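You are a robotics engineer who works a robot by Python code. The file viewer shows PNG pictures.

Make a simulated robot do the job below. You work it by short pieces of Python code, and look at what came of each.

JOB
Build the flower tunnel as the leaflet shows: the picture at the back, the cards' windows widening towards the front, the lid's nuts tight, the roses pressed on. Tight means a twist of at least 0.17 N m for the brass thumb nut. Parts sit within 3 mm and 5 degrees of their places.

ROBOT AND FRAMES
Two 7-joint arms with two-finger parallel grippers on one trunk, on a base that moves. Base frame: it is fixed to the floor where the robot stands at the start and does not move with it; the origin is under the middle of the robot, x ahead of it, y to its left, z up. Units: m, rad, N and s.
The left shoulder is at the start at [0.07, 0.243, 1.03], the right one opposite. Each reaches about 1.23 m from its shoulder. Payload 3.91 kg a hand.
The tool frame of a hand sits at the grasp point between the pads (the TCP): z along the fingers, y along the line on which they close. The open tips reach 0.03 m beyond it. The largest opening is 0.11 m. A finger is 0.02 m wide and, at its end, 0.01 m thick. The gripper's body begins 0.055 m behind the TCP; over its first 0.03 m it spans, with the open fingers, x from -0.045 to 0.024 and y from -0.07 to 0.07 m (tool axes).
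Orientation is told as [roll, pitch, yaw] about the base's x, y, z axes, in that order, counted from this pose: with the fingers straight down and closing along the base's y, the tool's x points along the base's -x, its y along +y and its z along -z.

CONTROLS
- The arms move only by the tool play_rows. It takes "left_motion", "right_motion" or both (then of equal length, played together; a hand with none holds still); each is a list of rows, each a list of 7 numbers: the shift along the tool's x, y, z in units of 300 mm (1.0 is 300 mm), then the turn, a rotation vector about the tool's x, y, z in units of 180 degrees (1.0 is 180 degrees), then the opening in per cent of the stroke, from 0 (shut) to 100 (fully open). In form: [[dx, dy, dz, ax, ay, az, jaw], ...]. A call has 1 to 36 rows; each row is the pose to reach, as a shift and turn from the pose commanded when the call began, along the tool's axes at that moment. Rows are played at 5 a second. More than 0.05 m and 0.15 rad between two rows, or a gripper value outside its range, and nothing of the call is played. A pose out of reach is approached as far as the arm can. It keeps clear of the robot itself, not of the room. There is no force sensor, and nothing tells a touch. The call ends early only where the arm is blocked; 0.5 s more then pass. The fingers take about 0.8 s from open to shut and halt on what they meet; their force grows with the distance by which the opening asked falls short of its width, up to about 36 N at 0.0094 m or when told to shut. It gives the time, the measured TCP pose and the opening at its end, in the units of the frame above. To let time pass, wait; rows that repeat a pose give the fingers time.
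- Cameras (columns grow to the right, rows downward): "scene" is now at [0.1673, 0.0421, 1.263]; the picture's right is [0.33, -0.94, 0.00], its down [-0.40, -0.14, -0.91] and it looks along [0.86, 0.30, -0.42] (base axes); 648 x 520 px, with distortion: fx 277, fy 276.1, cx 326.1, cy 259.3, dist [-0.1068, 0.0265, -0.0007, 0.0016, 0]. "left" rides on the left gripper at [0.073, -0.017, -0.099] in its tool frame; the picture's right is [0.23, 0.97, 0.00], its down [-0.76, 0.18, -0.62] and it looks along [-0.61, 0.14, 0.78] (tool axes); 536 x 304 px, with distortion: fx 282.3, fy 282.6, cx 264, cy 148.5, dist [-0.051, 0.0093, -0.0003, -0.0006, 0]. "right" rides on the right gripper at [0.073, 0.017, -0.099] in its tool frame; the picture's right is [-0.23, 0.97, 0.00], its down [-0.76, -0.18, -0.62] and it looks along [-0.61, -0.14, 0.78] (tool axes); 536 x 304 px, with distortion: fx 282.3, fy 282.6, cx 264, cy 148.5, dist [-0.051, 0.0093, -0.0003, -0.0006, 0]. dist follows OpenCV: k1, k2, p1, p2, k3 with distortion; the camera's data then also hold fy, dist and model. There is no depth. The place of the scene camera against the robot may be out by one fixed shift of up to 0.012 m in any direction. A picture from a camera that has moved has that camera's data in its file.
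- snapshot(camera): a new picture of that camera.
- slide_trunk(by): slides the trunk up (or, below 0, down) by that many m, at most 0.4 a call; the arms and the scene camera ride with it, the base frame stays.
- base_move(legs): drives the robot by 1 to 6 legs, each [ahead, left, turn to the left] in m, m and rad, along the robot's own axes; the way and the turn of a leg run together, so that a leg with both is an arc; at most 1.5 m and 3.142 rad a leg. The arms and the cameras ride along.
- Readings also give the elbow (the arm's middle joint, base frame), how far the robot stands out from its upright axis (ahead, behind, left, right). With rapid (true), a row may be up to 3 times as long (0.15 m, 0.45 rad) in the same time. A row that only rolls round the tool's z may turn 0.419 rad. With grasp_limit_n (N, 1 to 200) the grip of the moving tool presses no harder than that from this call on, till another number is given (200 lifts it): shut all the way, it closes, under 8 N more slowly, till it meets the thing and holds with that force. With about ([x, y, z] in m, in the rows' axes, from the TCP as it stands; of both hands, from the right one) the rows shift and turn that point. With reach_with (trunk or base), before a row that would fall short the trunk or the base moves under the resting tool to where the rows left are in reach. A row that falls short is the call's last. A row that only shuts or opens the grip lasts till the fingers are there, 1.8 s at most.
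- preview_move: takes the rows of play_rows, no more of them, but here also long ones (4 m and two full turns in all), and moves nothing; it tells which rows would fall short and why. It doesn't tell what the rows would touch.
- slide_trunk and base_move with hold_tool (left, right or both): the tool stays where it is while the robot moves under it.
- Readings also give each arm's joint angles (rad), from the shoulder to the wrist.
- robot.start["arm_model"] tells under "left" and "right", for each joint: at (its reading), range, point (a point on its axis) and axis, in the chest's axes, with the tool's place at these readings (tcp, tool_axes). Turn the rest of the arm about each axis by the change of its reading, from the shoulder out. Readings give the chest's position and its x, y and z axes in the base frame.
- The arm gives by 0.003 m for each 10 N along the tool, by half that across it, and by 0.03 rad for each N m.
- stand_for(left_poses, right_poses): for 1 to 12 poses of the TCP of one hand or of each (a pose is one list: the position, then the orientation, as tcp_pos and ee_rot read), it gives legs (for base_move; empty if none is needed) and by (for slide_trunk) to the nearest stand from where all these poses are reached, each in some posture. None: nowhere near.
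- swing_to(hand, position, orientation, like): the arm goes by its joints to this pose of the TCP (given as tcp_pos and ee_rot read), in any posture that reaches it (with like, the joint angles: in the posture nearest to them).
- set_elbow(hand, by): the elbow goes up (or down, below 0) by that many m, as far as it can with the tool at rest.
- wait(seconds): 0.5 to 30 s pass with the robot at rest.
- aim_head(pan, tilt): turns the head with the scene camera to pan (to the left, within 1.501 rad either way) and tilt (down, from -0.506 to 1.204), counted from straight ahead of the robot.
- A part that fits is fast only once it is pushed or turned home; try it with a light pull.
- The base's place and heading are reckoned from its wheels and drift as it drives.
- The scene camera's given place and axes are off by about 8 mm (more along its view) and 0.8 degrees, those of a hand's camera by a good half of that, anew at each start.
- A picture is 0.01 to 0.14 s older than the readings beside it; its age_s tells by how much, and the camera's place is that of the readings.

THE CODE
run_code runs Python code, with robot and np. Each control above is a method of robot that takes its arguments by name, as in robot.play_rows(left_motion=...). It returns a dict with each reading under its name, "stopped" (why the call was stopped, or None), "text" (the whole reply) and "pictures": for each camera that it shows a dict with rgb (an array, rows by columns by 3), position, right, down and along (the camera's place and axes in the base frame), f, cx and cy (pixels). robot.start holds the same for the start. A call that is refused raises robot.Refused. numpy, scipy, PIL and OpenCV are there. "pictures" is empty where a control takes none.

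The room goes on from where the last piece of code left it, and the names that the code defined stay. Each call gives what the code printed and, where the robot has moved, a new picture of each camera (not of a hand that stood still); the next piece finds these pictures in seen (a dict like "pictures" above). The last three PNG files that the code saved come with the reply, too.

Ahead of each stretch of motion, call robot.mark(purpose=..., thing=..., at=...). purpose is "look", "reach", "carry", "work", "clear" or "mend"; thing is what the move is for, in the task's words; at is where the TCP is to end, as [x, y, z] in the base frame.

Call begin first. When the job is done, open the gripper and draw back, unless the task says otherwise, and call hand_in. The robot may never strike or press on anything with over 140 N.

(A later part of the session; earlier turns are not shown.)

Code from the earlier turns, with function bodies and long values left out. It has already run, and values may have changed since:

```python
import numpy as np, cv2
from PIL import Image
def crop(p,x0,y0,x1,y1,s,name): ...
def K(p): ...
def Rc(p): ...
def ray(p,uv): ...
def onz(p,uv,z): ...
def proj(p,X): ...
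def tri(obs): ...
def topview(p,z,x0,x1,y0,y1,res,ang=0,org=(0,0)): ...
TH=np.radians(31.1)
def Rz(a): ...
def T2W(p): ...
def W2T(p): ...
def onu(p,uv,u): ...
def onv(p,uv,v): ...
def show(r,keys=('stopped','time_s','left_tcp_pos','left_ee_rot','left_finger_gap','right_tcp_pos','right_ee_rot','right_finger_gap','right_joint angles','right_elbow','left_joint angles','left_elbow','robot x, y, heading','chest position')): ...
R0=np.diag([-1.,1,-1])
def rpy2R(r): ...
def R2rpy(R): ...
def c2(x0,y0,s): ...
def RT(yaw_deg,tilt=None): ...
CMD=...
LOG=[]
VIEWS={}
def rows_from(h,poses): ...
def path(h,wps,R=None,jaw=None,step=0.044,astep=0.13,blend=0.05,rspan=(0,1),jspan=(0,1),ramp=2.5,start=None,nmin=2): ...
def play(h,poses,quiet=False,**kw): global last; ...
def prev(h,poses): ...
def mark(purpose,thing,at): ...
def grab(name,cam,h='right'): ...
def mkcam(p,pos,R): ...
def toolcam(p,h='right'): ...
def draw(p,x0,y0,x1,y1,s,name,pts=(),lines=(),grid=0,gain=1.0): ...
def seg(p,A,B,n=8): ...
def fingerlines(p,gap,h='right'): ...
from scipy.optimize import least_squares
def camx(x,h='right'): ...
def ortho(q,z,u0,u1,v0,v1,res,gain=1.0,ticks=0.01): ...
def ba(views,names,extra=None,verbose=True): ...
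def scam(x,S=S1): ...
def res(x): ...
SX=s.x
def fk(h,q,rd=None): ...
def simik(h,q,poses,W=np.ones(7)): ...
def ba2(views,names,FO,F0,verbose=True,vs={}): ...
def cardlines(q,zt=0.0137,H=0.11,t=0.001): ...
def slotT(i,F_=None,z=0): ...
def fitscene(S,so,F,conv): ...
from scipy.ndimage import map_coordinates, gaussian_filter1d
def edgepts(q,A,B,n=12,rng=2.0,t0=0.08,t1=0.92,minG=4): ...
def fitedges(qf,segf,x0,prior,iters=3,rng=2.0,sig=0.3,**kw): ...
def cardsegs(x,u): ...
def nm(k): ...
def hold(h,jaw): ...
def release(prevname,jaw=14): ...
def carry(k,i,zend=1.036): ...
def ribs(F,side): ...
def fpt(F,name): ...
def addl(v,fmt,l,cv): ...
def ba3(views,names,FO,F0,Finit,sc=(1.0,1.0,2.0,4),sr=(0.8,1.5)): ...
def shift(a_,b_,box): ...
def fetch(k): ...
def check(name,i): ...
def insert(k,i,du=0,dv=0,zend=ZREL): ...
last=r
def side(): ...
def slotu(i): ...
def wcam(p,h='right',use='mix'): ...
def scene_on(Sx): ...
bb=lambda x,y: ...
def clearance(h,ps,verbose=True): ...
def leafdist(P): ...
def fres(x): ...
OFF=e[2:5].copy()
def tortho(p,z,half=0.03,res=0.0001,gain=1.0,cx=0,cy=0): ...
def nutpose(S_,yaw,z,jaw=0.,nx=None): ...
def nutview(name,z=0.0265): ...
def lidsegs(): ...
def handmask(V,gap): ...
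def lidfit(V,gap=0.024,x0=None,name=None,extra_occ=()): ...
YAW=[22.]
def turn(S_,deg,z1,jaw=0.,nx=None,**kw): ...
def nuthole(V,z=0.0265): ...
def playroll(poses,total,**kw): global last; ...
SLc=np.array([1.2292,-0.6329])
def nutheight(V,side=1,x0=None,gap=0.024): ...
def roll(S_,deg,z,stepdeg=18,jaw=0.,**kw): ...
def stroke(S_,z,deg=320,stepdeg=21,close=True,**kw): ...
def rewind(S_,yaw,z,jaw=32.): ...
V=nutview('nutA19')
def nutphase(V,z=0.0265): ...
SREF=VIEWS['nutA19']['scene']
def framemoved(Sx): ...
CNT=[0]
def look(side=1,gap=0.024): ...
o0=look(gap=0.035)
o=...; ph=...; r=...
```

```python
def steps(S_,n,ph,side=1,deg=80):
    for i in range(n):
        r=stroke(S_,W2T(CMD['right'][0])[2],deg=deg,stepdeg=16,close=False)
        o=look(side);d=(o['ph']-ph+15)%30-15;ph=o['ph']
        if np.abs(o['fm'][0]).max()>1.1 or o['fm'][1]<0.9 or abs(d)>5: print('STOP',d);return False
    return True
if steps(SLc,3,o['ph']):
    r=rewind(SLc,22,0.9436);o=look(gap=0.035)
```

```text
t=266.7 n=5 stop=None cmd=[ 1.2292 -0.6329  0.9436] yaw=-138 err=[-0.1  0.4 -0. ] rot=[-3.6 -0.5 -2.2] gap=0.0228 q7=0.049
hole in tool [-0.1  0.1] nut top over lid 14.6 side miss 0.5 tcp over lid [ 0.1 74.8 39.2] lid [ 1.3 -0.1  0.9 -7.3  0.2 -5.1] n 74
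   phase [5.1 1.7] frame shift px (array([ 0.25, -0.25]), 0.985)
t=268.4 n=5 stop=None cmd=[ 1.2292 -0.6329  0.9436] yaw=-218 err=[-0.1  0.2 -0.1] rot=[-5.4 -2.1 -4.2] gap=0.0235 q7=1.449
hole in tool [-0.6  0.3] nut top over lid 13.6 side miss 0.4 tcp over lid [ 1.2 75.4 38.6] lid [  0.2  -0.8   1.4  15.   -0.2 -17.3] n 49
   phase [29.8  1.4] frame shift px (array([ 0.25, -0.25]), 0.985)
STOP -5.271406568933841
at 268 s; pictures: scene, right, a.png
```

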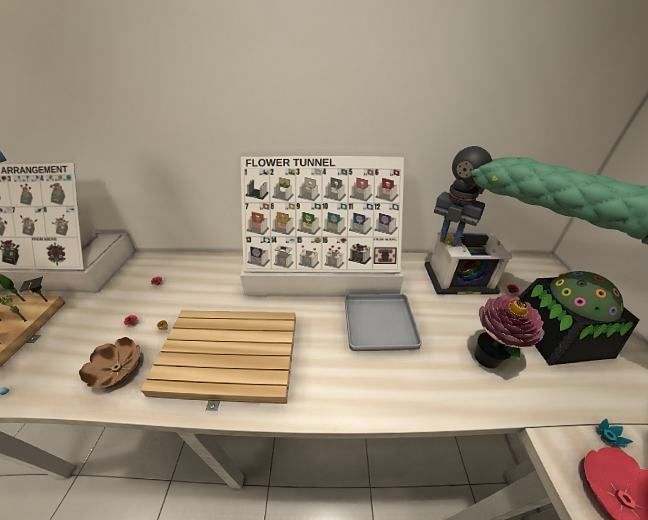

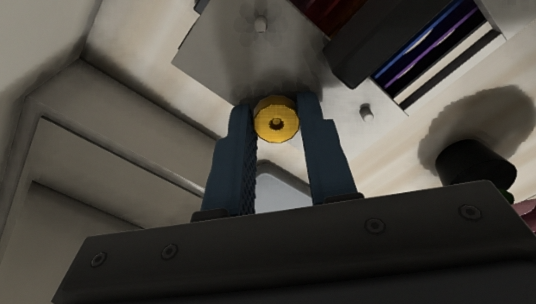

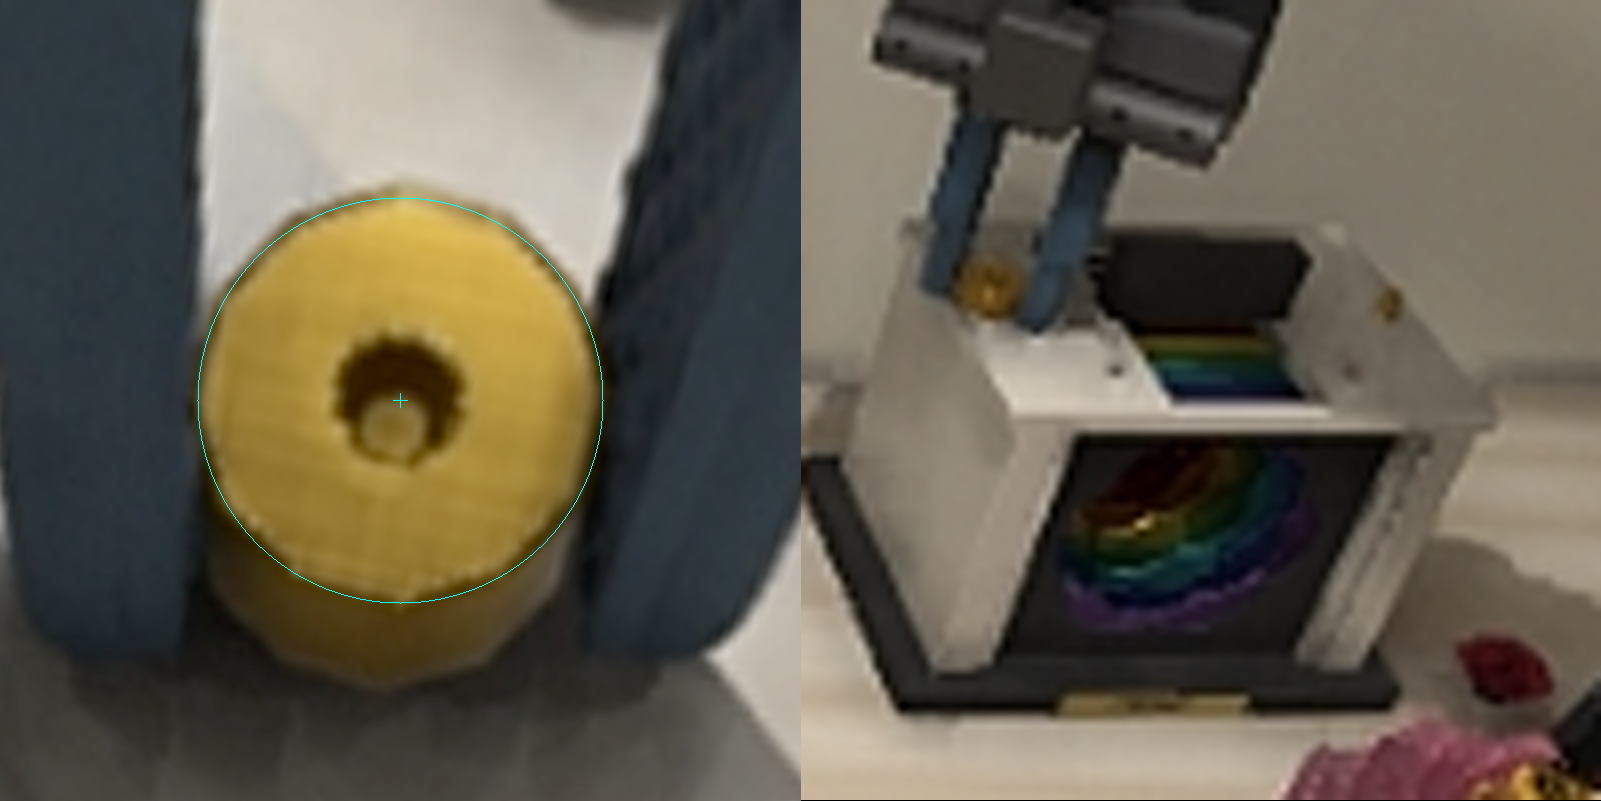

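```python
r=stroke(SLc,0.9436,deg=12,stepdeg=6,close=True,grasp_limit_n=20);o=look()
r=stroke(SLc,0.9436,deg=12,stepdeg=6,close=False);o=look()
```

```text
t=269.3 n=3 stop=None cmd=[ 1.2292 -0.6329  0.9436] yaw=-230 err=[ 0.2  0.  -0.1] rot=[-6.4 -0.2  4.3] gap=0.0225 q7=1.648
hole in tool [-0.8  0.1] nut top over lid 13.1 side miss 0.5 tcp over lid [ 3.  75.3 40.1] lid [ -1.4  -0.8  -0.   39.4  -0.6 -28.4] n 43
   phase [21.1  1.2] frame shift px (array([ 0.  , -0.25]), 0.986)
t=270.0 n=2 stop=None cmd=[ 1.2292 -0.6329  0.9436] yaw=-242 err=[-0.2  0.3 -0.1] rot=[0.9 0.5 8.7] gap=0.0231 q7=1.854
hole in tool [-0.2  0.3] nut top over lid 13.0 side miss 0.2 tcp over lid [ 1.4 74.8 38.4] lid [-0.  -0.2  1.6 -8.2 -0.1 -8.2] n 48
   phase [14.5  1.5] frame shift px (array([0.25, 0.  ]), 0.99)
at 270 s; pictures: scene, right, a.png
```

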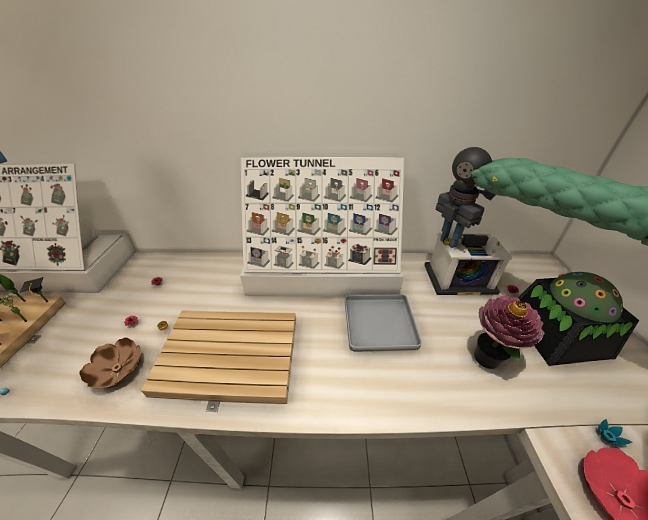

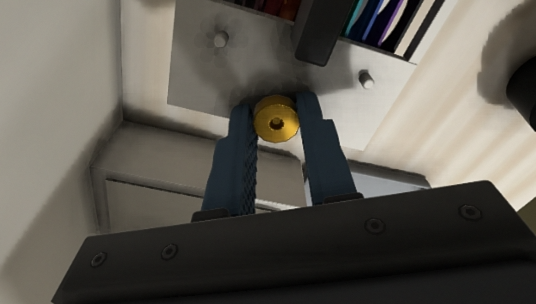

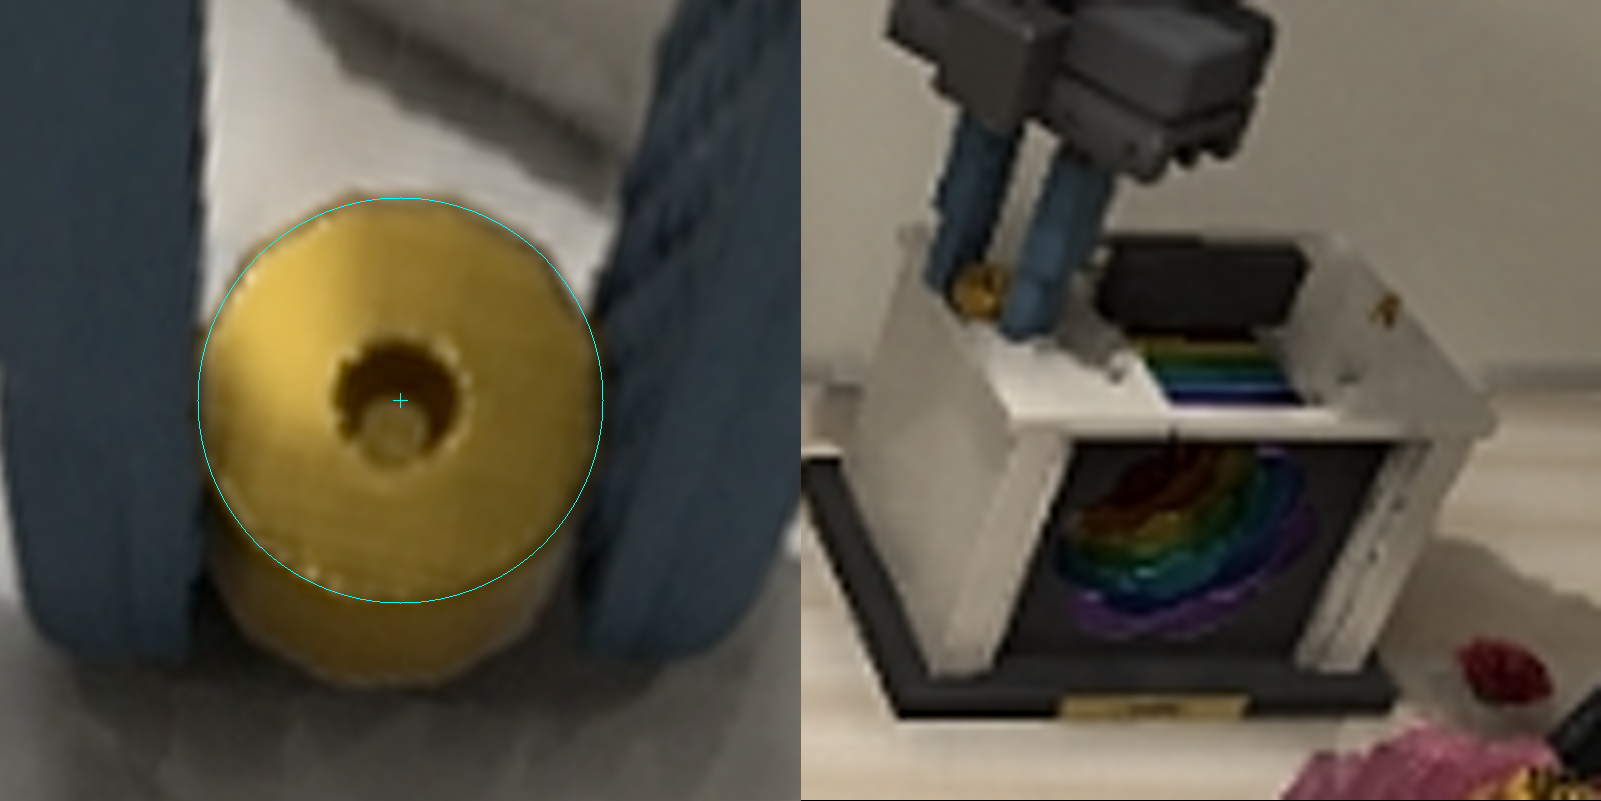

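```python
mark('work','first thumb nut',(SLc[0],SLc[1],0.9436))
r=stroke(SLc,0.9436,deg=14,stepdeg=7,close=False,grasp_limit_n=20)
o=look(1)
```

```text
t=271.0 n=2 stop=None cmd=[ 1.2292 -0.6329  0.9436] yaw=-256 err=[-0.1  0.2 -0.2] rot=[-3.6  2.2 -0.9] gap=0.0239 q7=2.107
hole in tool [-0.3  0.1] nut top over lid 13.1 side miss 0.1 tcp over lid [ 1.5 74.8 39. ] lid [-0.  -0.2  1.  -0.3 -0.3 -7.6] n 46
   phase [1.5 1.5] frame shift px (array([0., 0.]), 0.987)
at 271 s; pictures: scene, right, a.png
```

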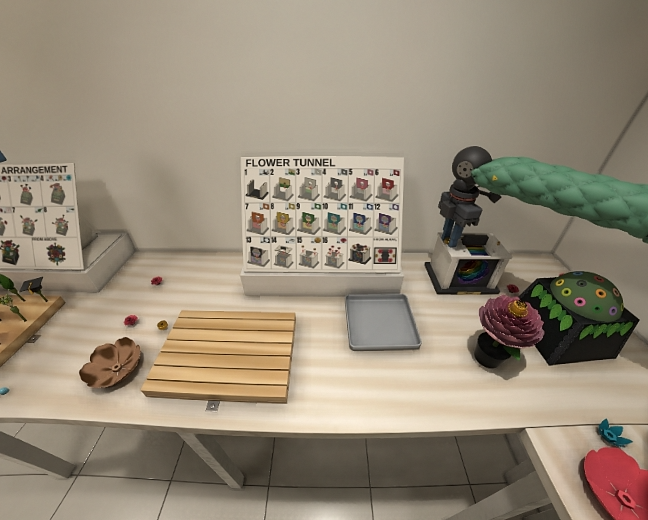

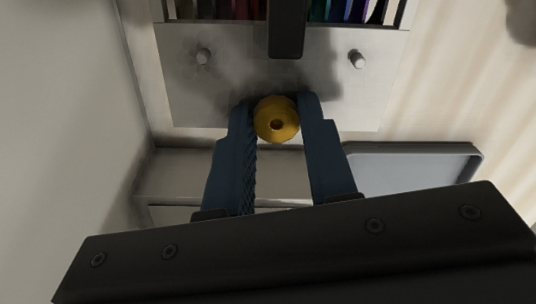

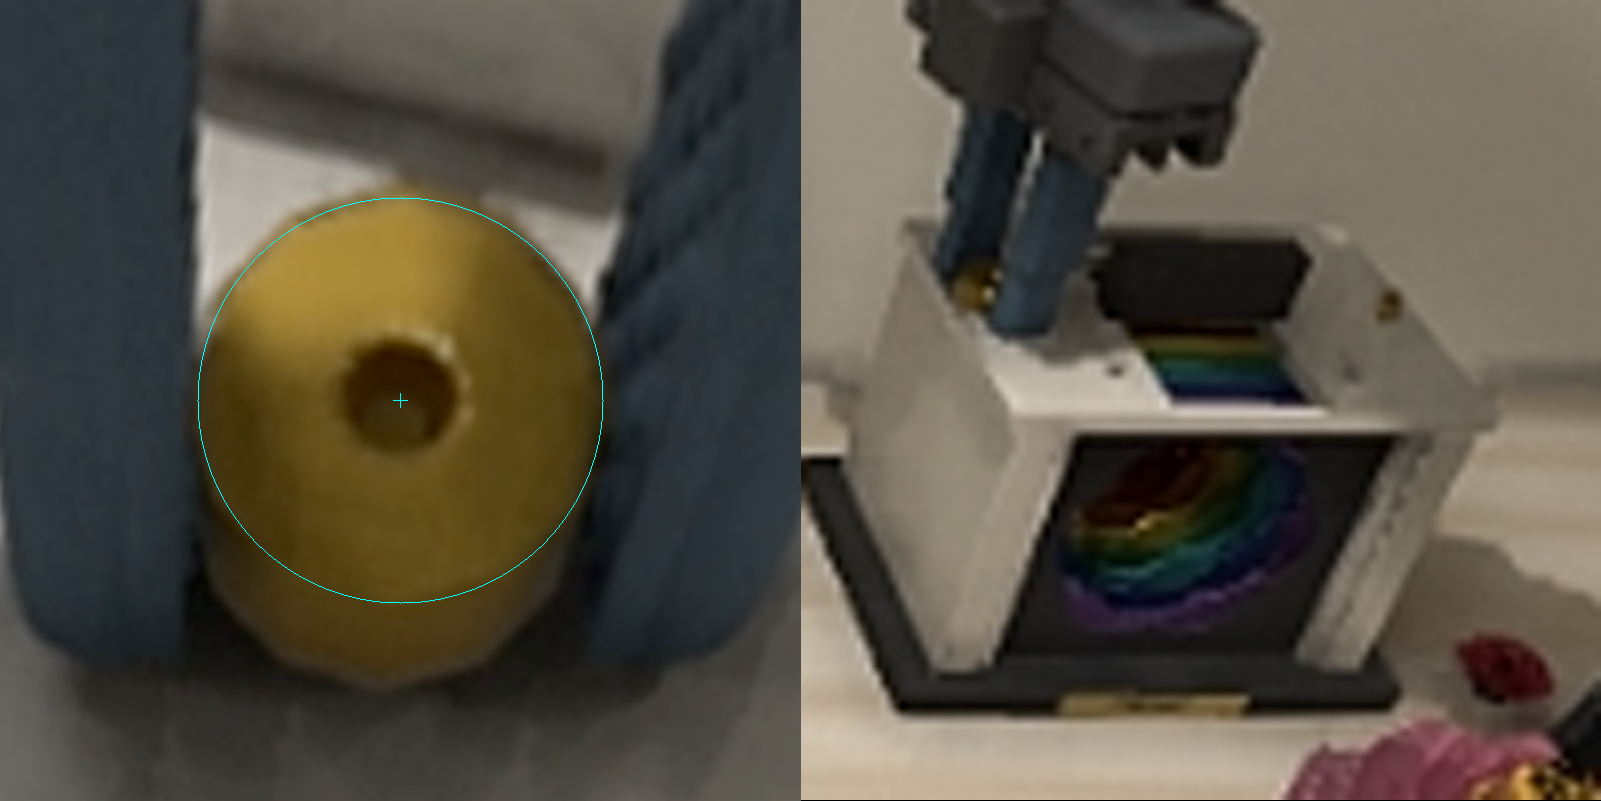

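```python
r=stroke(SLc,0.9436,deg=15,stepdeg=7.5,close=False,grasp_limit_n=32)
o=look(1)
if np.abs(o['fm'][0]).max()<0.6:
    r=stroke(SLc,0.9436,deg=8,stepdeg=8,close=False)
    o=look(1)
```

```text
t=271.8 n=2 stop=None cmd=[ 1.2292 -0.6329  0.9436] yaw=-271 err=[-0.1  0.4 -0.3] rot=[-2.9  4.   1.9] gap=0.0229 q7=2.367
hole in tool [0. 0.] nut top over lid 12.9 side miss 0.0 tcp over lid [ 1.6 75.  38.7] lid [-0.1 -0.3  1.2 -1.2  0.2 -8.9] n 52
   phase [14.9  1.7] frame shift px (array([ 0.  , -0.25]), 0.985)
t=272.5 n=1 stop=None cmd=[ 1.2292 -0.6329  0.9436] yaw=-279 err=[-0.2  0.5 -0.1] rot=[-4.9  0.8  7.5] gap=0.0223 q7=2.503
hole in tool [0. 0.] nut top over lid 13.0 side miss 0.1 tcp over lid [ 1.5 75.  39. ] lid [-0.1 -0.2  1.1 -0.9  0.1 -7. ] n 49
   phase [7.5 1.9] frame shift px (array([0., 0.]), 0.987)
at 273 s; pictures: scene, right, a.png
```

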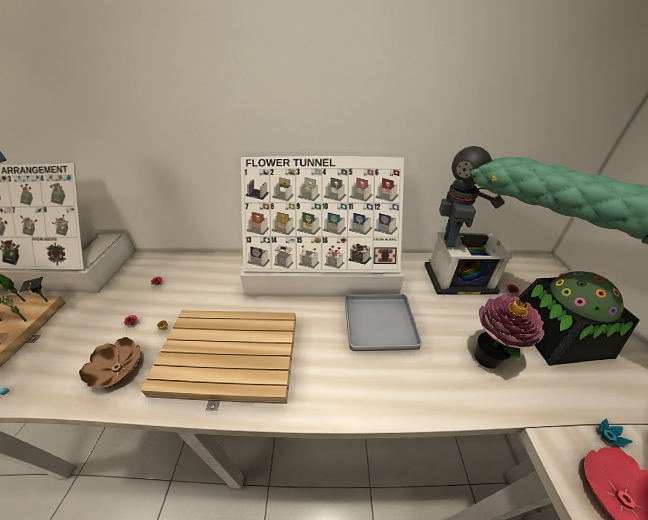

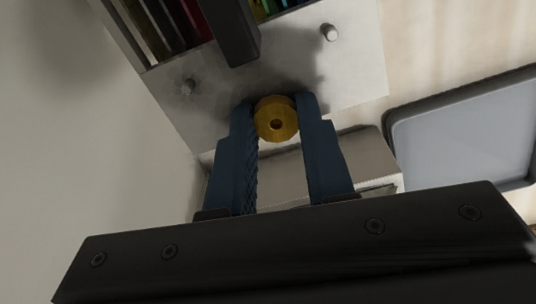

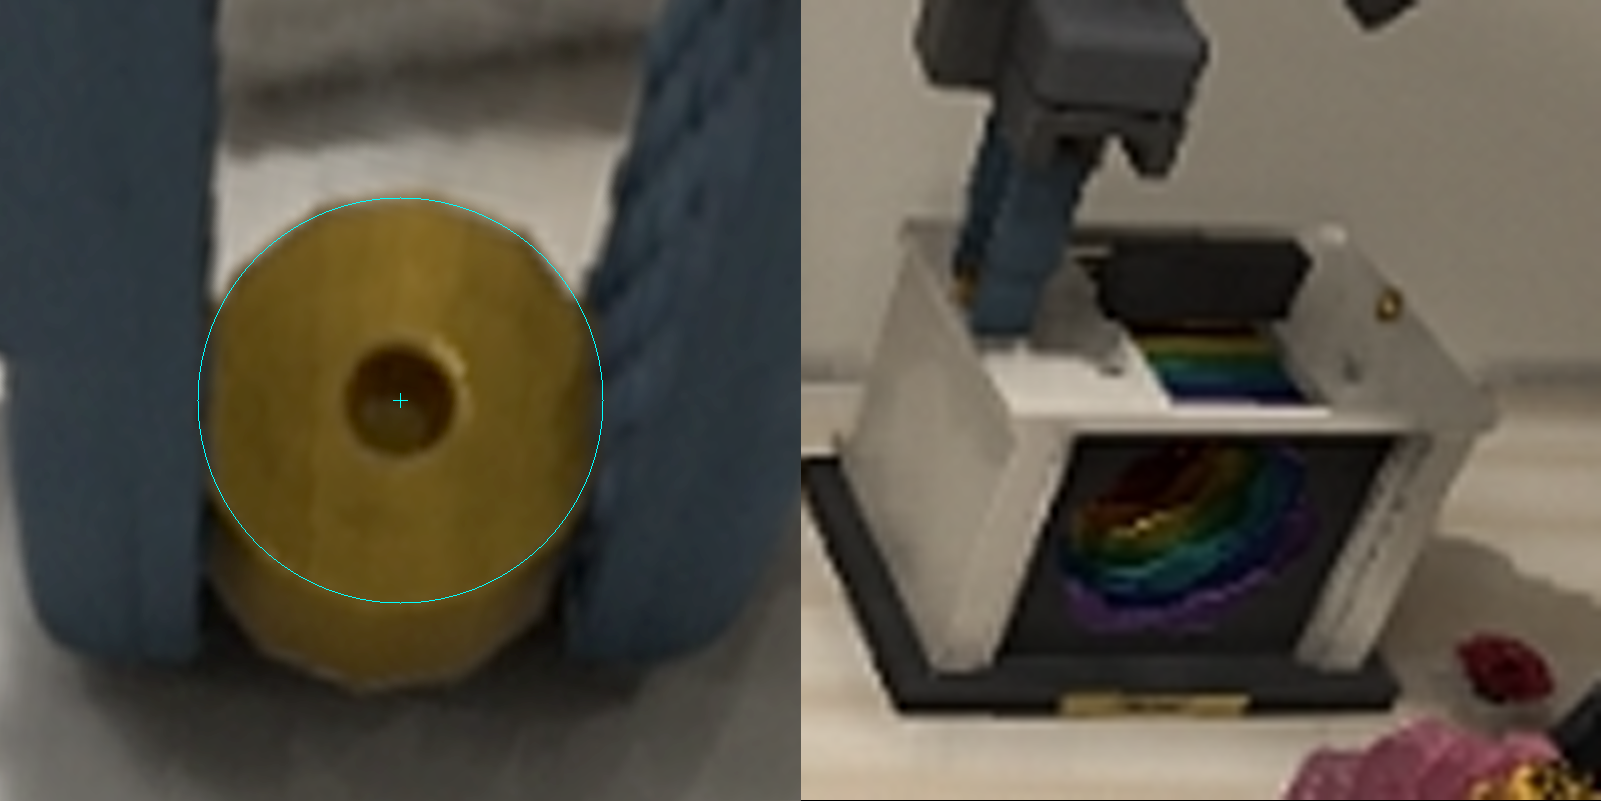

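```python
r=stroke(SLc,0.9436,deg=8,stepdeg=8,close=False)
o=look(1)
```

```text
t=273.2 n=1 stop=None cmd=[ 1.2292 -0.6329  0.9436] yaw=-287 err=[-0.2  0.3 -0.1] rot=[ 0.9  2.9 15.1] gap=0.0224 q7=2.632
hole in tool [-0.1  0.1] nut top over lid 13.0 side miss 0.0 tcp over lid [ 1.7 74.7 39.1] lid [-0.3 -0.1  1.  -1.5  0.3 -9.6] n 51
   phase [6.9 1.7] frame shift px (array([0., 0.]), 0.987)
at 273 s; pictures: scene, right, a.png
```

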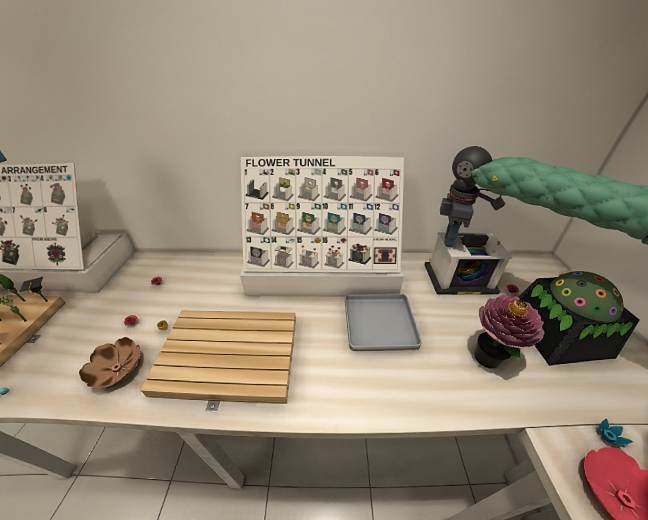

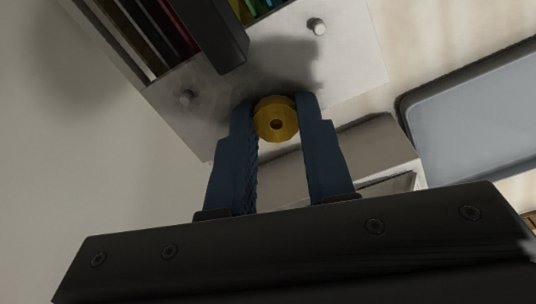

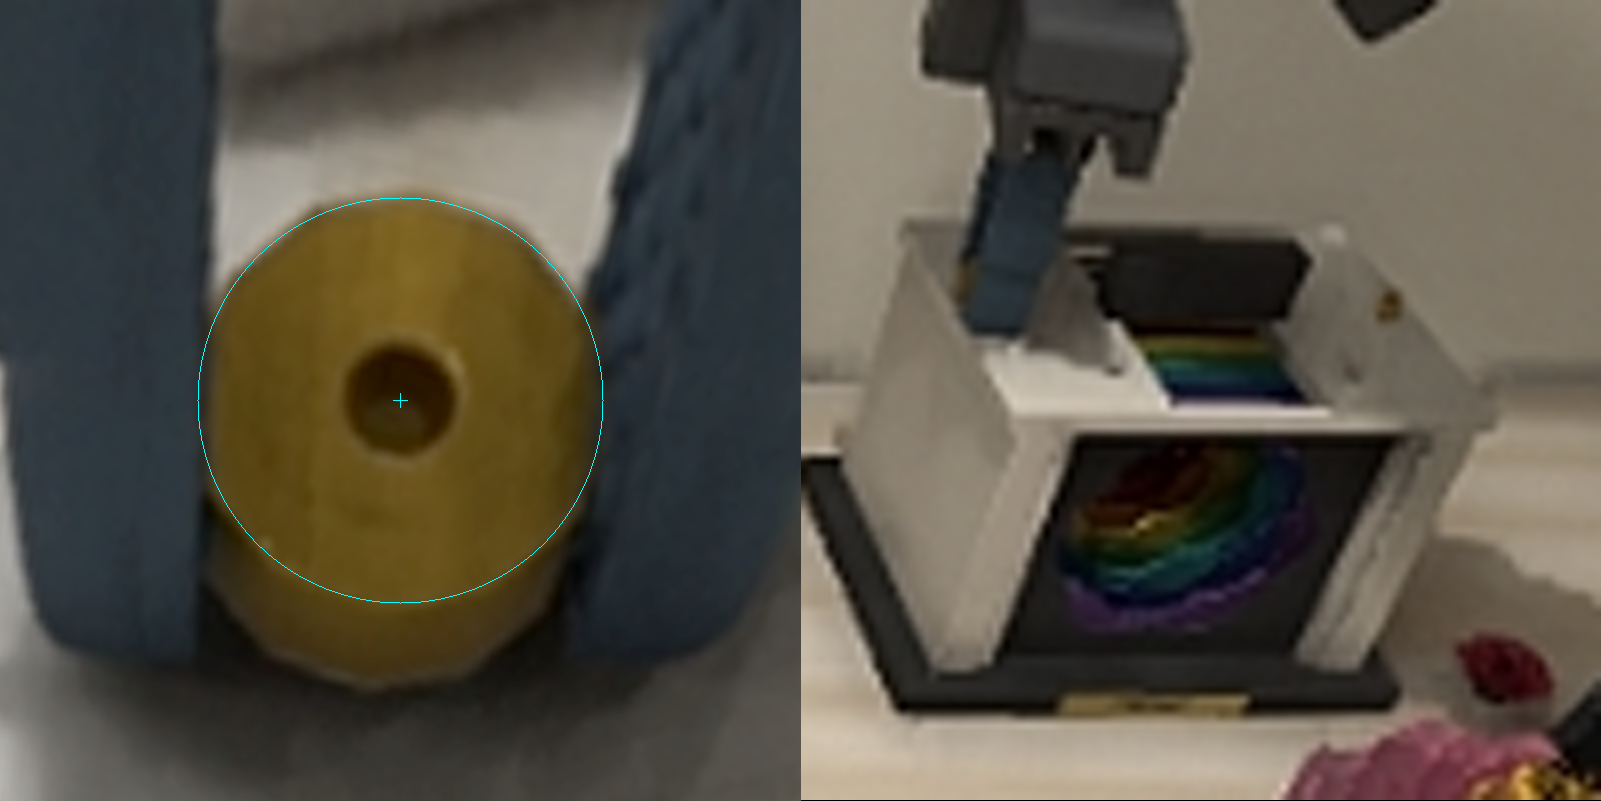

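```python
def yawof(R): 
    M=Rz(TH).T@R@R0.T; return np.degrees(np.arctan2(M[1,0],M[0,0]))
for k in ['lid4','lid5']+['nutA%d'%i for i in range(1,12)]:
    V=VIEWS[k];print(k,W2T(V['cmd'][0]).round(4),round(yawof(V['cmd'][1]),1))
print(len(LOG))
for l in LOG[-24:]: print(W2T(l[1]).round(4),round(yawof(l[2]),1),l[5])
Image.fromarray(np.vstack([np.hstack([VIEWS[a]['rgb'],VIEWS[b]['rgb']]) for a,b in (('nutA1','nutA2'),('nutA3','nutA4'),('nutA5','nutA6'))])).save('a.png')
```

```text
lid4 [ 1.2275 -0.7094  0.954 ] -90.2
lid5 [ 1.2275 -0.7094  0.9425] -90.2
nutA1 [ 1.1117 -0.165   0.862 ] -0.0
nutA2 [ 1.1139 -0.1626  0.8135] -0.0
nutA3 [ 1.1141 -0.1621  0.8135] 0.0
nutA4 [ 1.2281 -0.6329  0.9858] 22.0
nutA5 [ 1.2294 -0.6328  0.9485] 22.0
nutA6 [ 1.2299 -0.6327  0.945 ] 22.0
nutA7 [ 1.2294 -0.634   0.946 ] -68.0
nutA8 [ 1.2282 -0.633   0.9442] 172.0
nutA9 [ 1.2286 -0.6331  0.9436] 64.0
nutA10 [ 1.2286 -0.6331  0.9468] 22.0
nutA11 [ 1.2292 -0.6329  0.947 ] 22.0
71
[ 1.1881 -0.7082  1.04  ] -90.0 0.0008
[ 1.1884 -0.7076  0.9348] -90.0 0.0008
[ 1.1884 -0.7076  0.9348] -90.0 0.0191
[ 0.939  -0.1415  0.9155] -90.2 0.001
[ 1.1791 -0.7082  1.04  ] -90.0 0.001
[ 1.1793 -0.7082  0.9348] -90.0 0.001
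[ 1.1793 -0.7082  0.9348] -90.0 0.019
[1.2425 0.056  0.905 ] -90.0 0.0391
[1.2412 0.0538 0.82  ] -90.3 0.0135
[ 1.2275 -0.7094  1.035 ] -90.1 0.0135
[ 1.2275 -0.7094  0.954 ] -90.2 0.0135
[ 1.2275 -0.7094  0.9425] -90.2 0.0135
[ 1.2275 -0.7094  0.9425] -90.2 0.0394
[ 1.1117 -0.165   0.862 ] -0.0 0.0394
[ 1.1139 -0.1626  0.8135] -0.0 0.0394
[ 1.1141 -0.1621  0.8135] 0.0 0.0239
[ 1.2281 -0.6329  0.9858] 22.0 0.0235
[ 1.2294 -0.6328  0.9485] 22.0 0.0235
[ 1.2299 -0.6327  0.945 ] 22.0 0.0234
[ 1.2294 -0.634   0.946 ] -68.0 0.023
[ 1.2282 -0.633   0.9442] 172.0 0.0226
[ 1.2286 -0.6331  0.9436] 64.0 0.0226
[ 1.2292 -0.6329  0.947 ] 22.0 0.0229
[ 1.2292 -0.6329  0.95  ] 22.0 0.023
at 273 s; pictures: a.png
```

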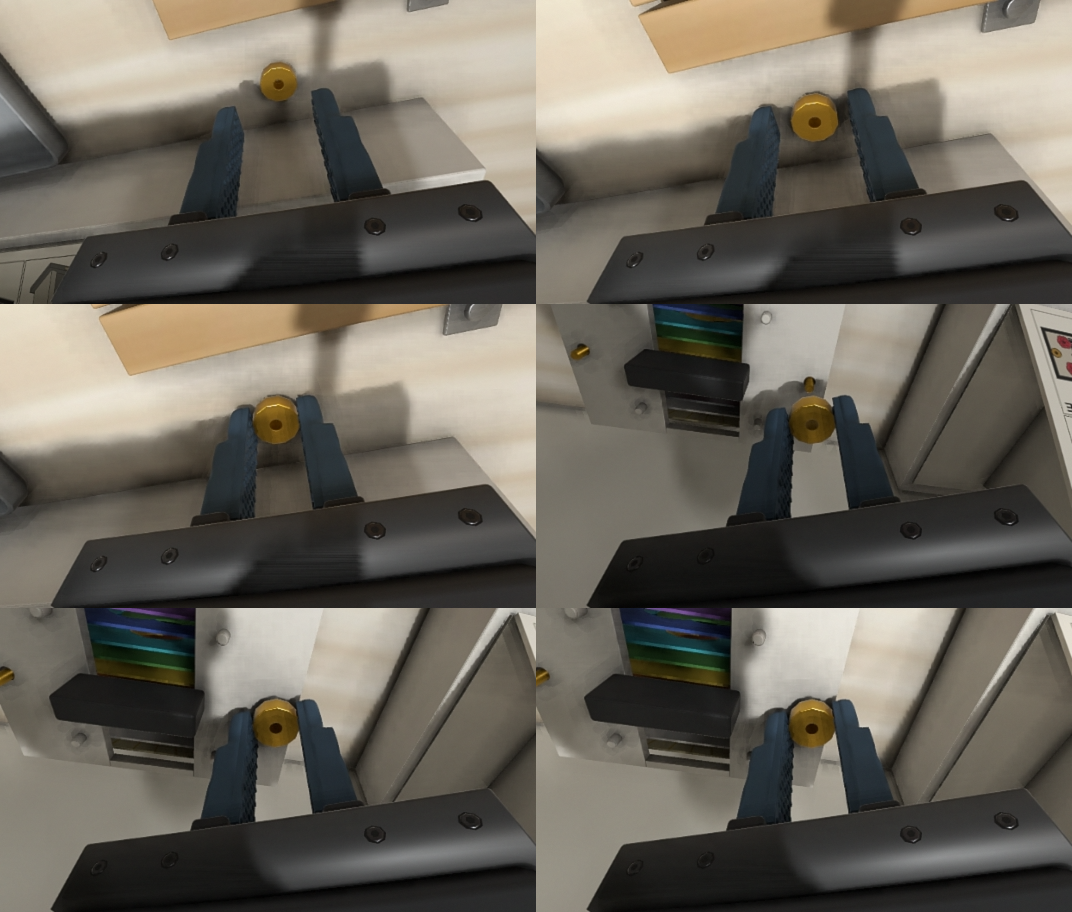

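```python
def redblobs(V,minA=12):
    a=V['rgb'].astype(np.float32);m=((a[...,0]>1.9*a[...,1])&(a[...,0]>1.5*a[...,2])&(a[...,0]>25)).astype(np.uint8)
    n,lab,st,cen=cv2.connectedComponentsWithStats(m);return [(cen[i],st[i]) for i in range(1,n) if st[i,4]>=minA]
cands={}
for k,V in VIEWS.items():
    if 'cmd' not in V or V['rgb'].shape[1]!=536: continue
    q=wcam(V)
    for c,st in redblobs(V):
        o,d=ray(q,c)
        if d[2]>-0.2: continue
        X=W2T(onz(q,c,0.786))
        for nm,P in (('A',(1.20,0.227)),('B',(1.05,0.22)),('C',(1.16,-0.85)),('D',(1.235,-1.0))):
            if np.hypot(X[0]-P[0],X[1]-P[1])<0.045: cands.setdefault(nm,[]).append((k,c.round(1),st[2:],X.round(4)))
for nm,L in cands.items():
    print(nm)
    for l in L: print('  ',*l)
```

```text
C
   R1 [ 4.  35.3] [12 12 92] [ 1.1656 -0.8412  0.786 ]
   frame1 [315.1 150.1] [ 7 13 69] [ 1.1666 -0.8463  0.786 ]
at 273 s; pictures: none, as the robot has not moved
```

```python
ims=[]
for k in ['hov0','hov2','nutA13','R1','frame1','lid1']:
    V=VIEWS[k];q=wcam(V)
    pts=[proj(q,T2W([P[0],P[1],0.786]))[0] for P in ((1.20,0.227),(1.05,0.22),(1.16,-0.85),(1.235,-1.0))]
    pts=[p for p in pts if 0<p[0]<536 and 0<p[1]<304]
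    ims.append(draw(V,0,0,536,304,1.5,None,pts=pts,gain=1.5));print(k,np.round(pts,0),W2T(V['cmd'][0]))
Image.fromarray(np.vstack([np.hstack(ims[i:i+2]) for i in (0,2,4)])).save('a.png')
```

```text
hov0 [[278. 118.]
 [336. 180.]] [ 1.1791 -0.7082  1.04  ]
hov2 [[267. 119.]
 [327. 181.]] [ 1.1971 -0.7082  1.04  ]
nutA13 [[392. 174.]
 [513. 177.]] [ 1.2292 -0.6329  0.9458]
R1 [] [ 1.205  -0.3111  1.2441]
frame1 [[312. 152.]
 [356. 200.]] [ 1.14  -0.6    1.075]
lid1 [] [1.2425 0.056  0.905 ]
at 273 s; pictures: a.png
```

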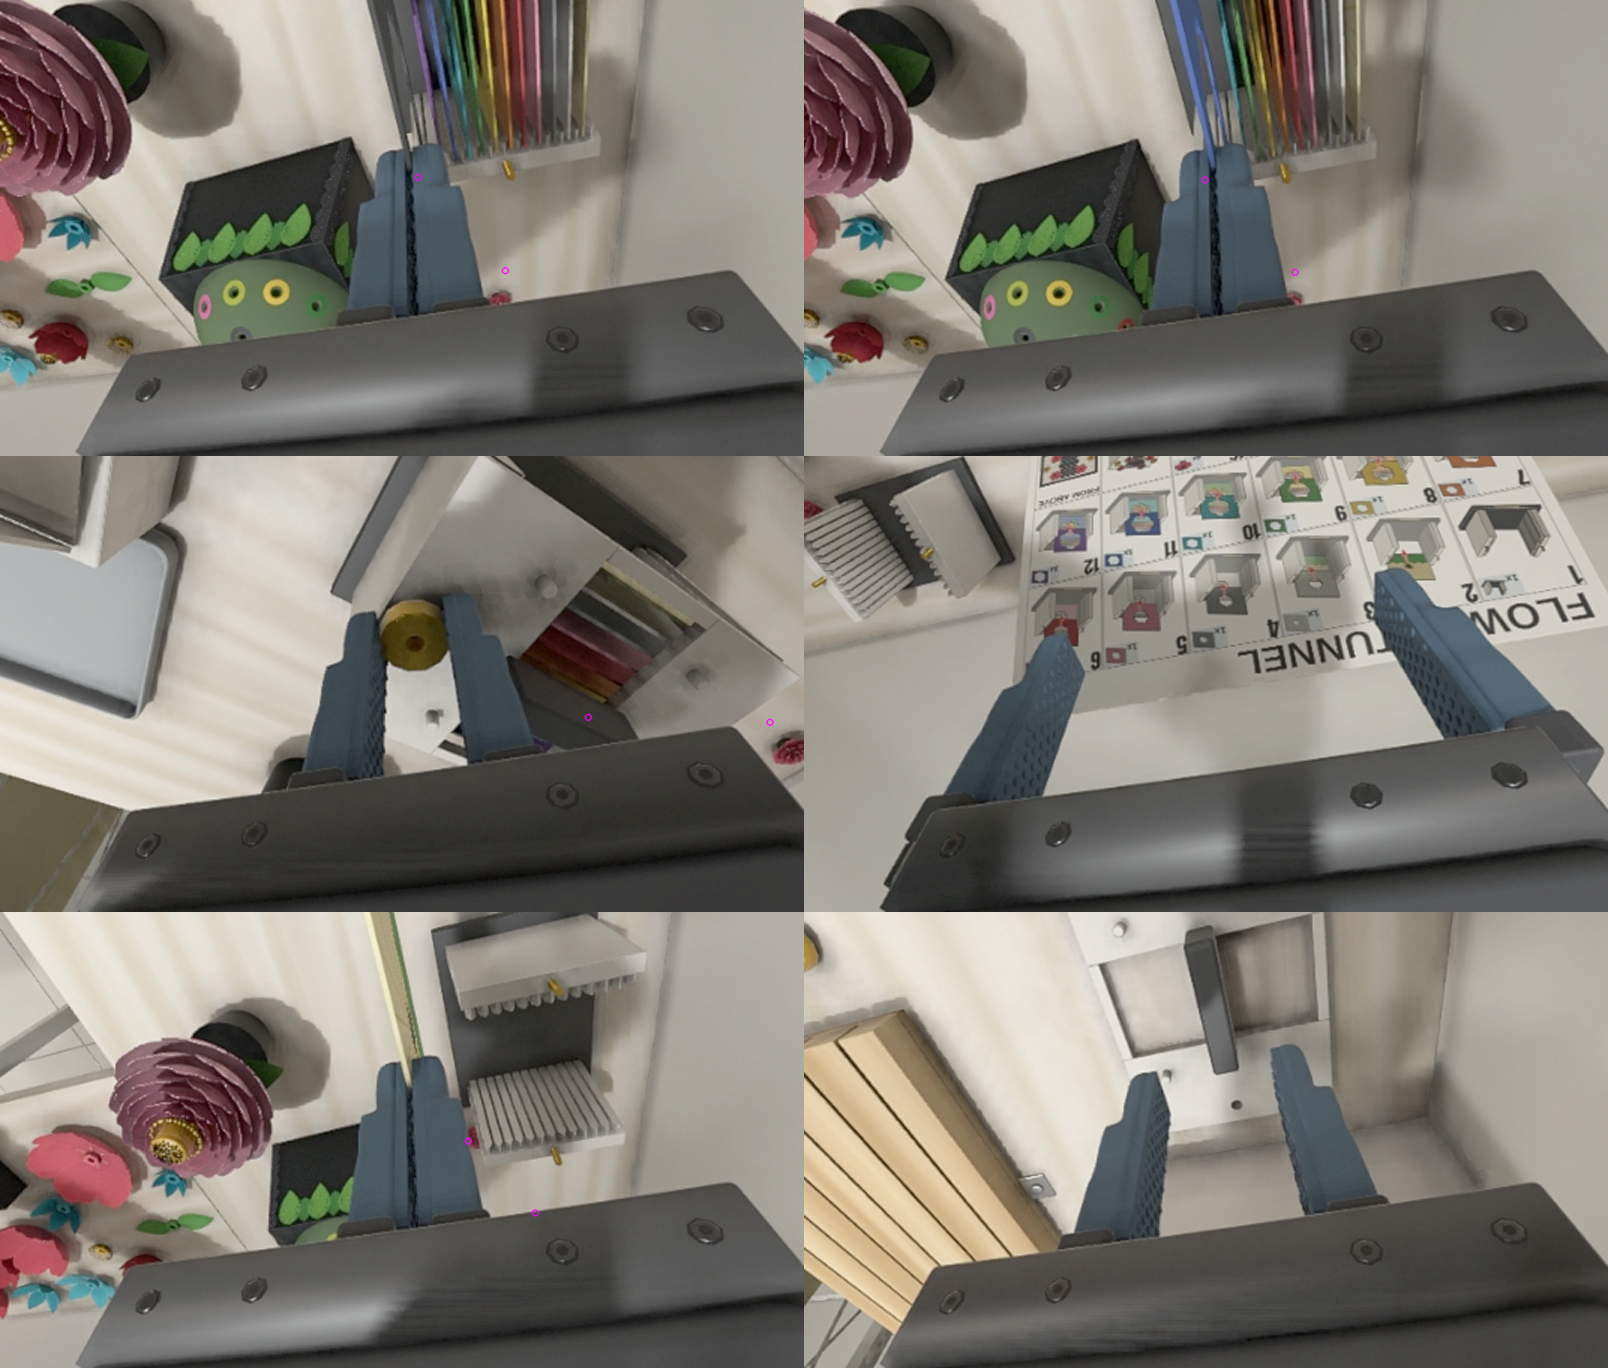

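```python
X,e=tri([(wcam(VIEWS['hov0']),(331,200)),(wcam(VIEWS['nutA13']),(527,196))]);print(W2T(X),e)
print(W2T(onz(wcam(VIEWS['nutA13']),(527,196),0.786)),W2T(onz(wcam(VIEWS['hov0']),(331,200),0.786)))
Sx=VIEWS['nut_%d'%CNT[0]]['scene']
print(SX)
qs=scam(SX,Sx)
for nm,uv in (('A',(157,281)),('B',(131.5,320.5)),('nut',(162,325)),('C',(513,288.5))):
    print(nm,W2T(onz(qs,uv,0.786)),W2T(onz(qs,uv,0.781)))
draw(Sx,100,260,200,345,10,'a.png')
side()
for k in VIEWS:
    V=VIEWS[k]
    if 'cmd' not in V or V['rgb'].shape[1]!=536: continue
    q=wcam(V)
    o=[]
    for nm,P in (('A',(1.20,0.227)),('B',(1.05,0.22)),('N',(1.03,0.128))):
        Xc=(T2W([*P,0.786])-q['position'])@Rc(q)
        if Xc[2]>0.05 and np.hypot(*Xc[:2])<1.2*Xc[2]:
            p=proj(q,T2W([*P,0.786]))[0]
            if 0<p[0]<536 and 0<p[1]<240: o.append((nm,p.round(0)))
    if o: print(k,o)
```

```text
[ 1.2225 -1.0519  0.7875] [0.0014853673779721213, 0.0014853673779720432]
[ 1.2228 -1.0568  0.786 ] [ 1.2216 -1.052   0.786 ]
[ 6.3092  9.0169 -5.6452  2.5306 -4.9372 -6.7161]
A [1.1971 0.2223 0.786 ] [1.2025 0.227  0.781 ]
B [1.041  0.2191 0.786 ] [1.045  0.2238 0.781 ]
nut [1.0295 0.1267 0.786 ] [1.0334 0.1305 0.781 ]
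C [ 1.1649 -0.8529  0.786 ] [ 1.17   -0.8579  0.781 ]
base [ 0.421  -0.3007] rightmost v -1.0456785744134272
at 273 s; pictures: a.png
```

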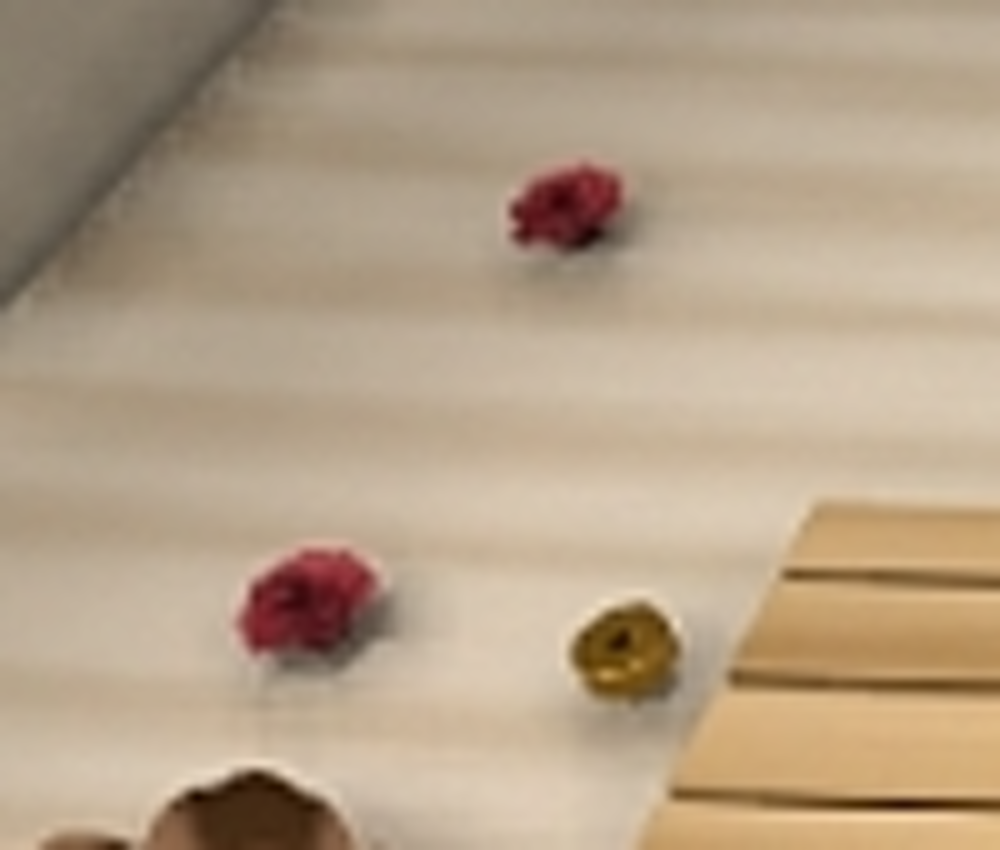

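```python
ps=path('right',[(1.2292,-0.6329,1.005),(1.08,-0.575,1.02)],R=RT(-200),jaw=36,blend=0.04,rspan=(0.1,1),start=(CMD['right'][0],CMD['right'][1],36.))
m=clearance('right',ps)
mark('clear','first thumb nut',(1.08,-0.575,1.02))
r=play('right',hold('right',36)+ps)
YAW[0]=-200
```

```text
min clear: forearm-leaflet, hand-leaflet, elbow-wall, hand-backwall, lowest forearm [0.114 0.058 0.036 0.054 1.054] q end [ 1.65  1.03 -1.52  2.08 -1.48  1.66  1.41] q2min 0.93 q7 1.41 2.64
t=277.3 n=17 stop=None cmd=[ 1.08  -0.575  1.02 ] err(mm)=[-2.6 -4.   0.7] rot(mrad)=[ 0.   0.  -2.1] gap=0.0395 elbow=[ 0.79 -0.99  1.17] q=[1.681, 1.052, -1.531, 2.098, -1.461, 1.655, 1.405] chestz=1.1323
at 277 s; pictures: scene, right
```

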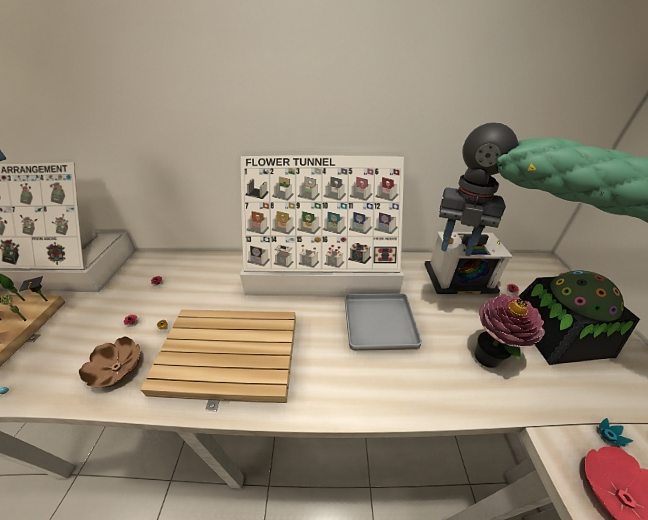

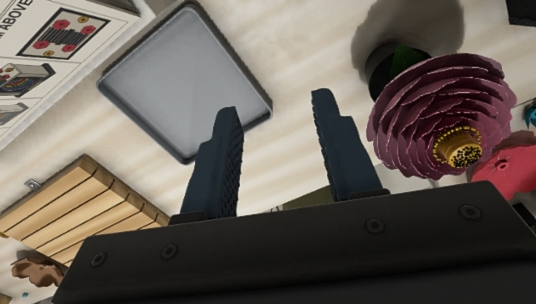

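```python
Vb=grab('preshift','right');Sb=robot.snapshot(camera='scene')['pictures']['scene'];rb=last
mark('reach','second thumb nut',(1.08,-0.45,1.02))
r=robot.base_move(legs=[[0,0.125,0]]);last=r
print(r['stopped'],rb['robot x, y, heading'],r['robot x, y, heading'],rb['right_tcp_pos'],r['right_tcp_pos'],rb['right_ee_rot'],r['right_ee_rot'],r['right_joint angles'],r['chest position'],rb['chest position'])
print(W2T(np.array(r['right_tcp_pos'])-rb['right_tcp_pos']),W2T(np.array(r['left_tcp_pos'])-rb['left_tcp_pos']))
side()
```

```text
None [0.5158, -0.04, 0.55] [0.4518, 0.0623, 0.549] [1.2216, 0.0607, 1.0207] [1.159, 0.1637, 1.0196] [0.0, 0.0, -2.95] [-0.002, -0.002, -2.948] [1.679, 1.058, -1.531, 2.098, -1.461, 1.655, 1.401] [0.4599, 0.0673, 1.1326] [0.5239, -0.0352, 1.1323]
[-0.0004  0.1205 -0.0011] [-0.0016  0.1168  0.0048]
base [ 0.419 -0.18 ] rightmost v -0.9580243186113483
at 279 s; pictures: scene, right, left
```

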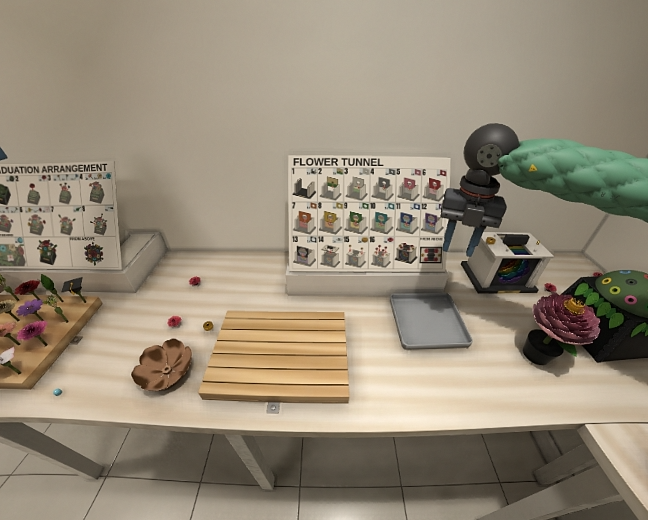

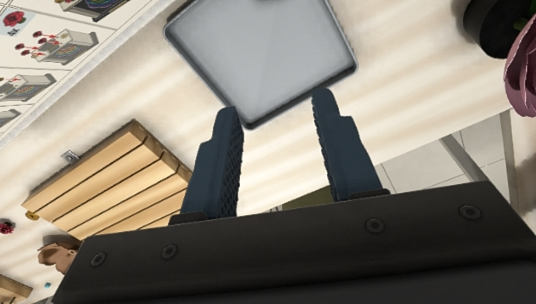

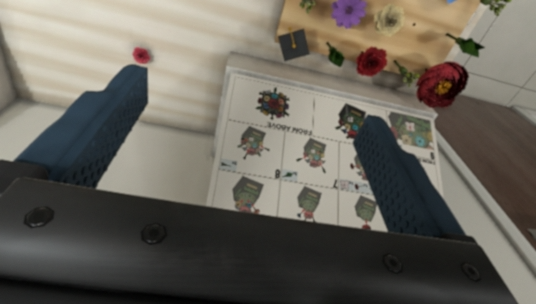

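```python
x0,y0,h0=rb['robot x, y, heading'];x1,y1,h1=r['robot x, y, heading']
dR=Rz(h1-h0)
for h in ('right','left'):
    if h in CMD: CMD[h]=[np.array([x1,y1,0])+dR@(CMD[h][0]-np.array([x0,y0,0])),dR@CMD[h][1],CMD[h][2]]
print(W2T(CMD['right'][0]),W2T(np.array(last['right_tcp_pos'])-CMD['right'][0])*1e3,OFF)
Sa=robot.snapshot(camera='scene')['pictures']['scene'];VL=robot.snapshot(camera='left')['pictures']['left']
qa,qb=scam(SX,Sa),scam(SX,Sb)
def shift_on(z,u0,u1,v0,v1,res=0.0005,m=0.015):
    A=cv2.cvtColor(ortho(qb,z,u0,u1,v0,v1,res,ticks=0),cv2.COLOR_RGB2GRAY);B=cv2.cvtColor(ortho(qa,z,u0-m,u1+m,v0-m,v1+m,res,ticks=0),cv2.COLOR_RGB2GRAY)
    sc=cv2.matchTemplate(B,A,cv2.TM_CCOEFF_NORMED);_,mx,_,loc=cv2.minMaxLoc(sc);return np.round([(m-loc[1]*res)*1e3,(m-loc[0]*res)*1e3],1),round(mx,3)
print('roseA',shift_on(0.786,1.17,1.23,0.19,0.255));print('roseB',shift_on(0.786,1.01,1.075,0.19,0.25));print('nut',shift_on(0.782,1.0,1.06,0.105,0.155))
print('tray',shift_on(0.783,0.96,1.10,-0.56,-0.33));print('rack',shift_on(0.797,0.83,1.09,-0.25,0.1));print('plate',shift_on(0.780,1.13,1.17,-0.82,-0.6));print('roseC',shift_on(0.786,1.14,1.19,-0.88,-0.83))
for nm,uv in (('D',(597,274)),): print(nm,W2T(onz(qa,uv,0.79)))
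A=draw(Sa,150,260,230,345,9,None);B=draw(Sa,530,250,610,335,9,None,gain=1.3)
Image.fromarray(np.hstack([A,B])).save('a.png')
draw(VL,110,25,175,85,12,'b.png')
```

```text
[ 1.0778 -0.455   1.02  ] [-0.7956 -3.4866 -0.4   ] [-2.3646 -3.2773  1.7337]
roseA (array([-2.5, -2.5]), 0.972)
roseB (array([-2., -3.]), 0.974)
nut (array([-1.5, -3. ]), 0.965)
tray (array([-1.5, -2.5]), 0.809)
rack (array([-1.5, -2. ]), 0.929)
plate (array([ 0.5, -3.5]), 0.79)
roseC (array([-3. , -1.5]), 0.791)
D [ 1.219  -1.0566  0.79  ]
at 279 s; pictures: a.png, b.png
```

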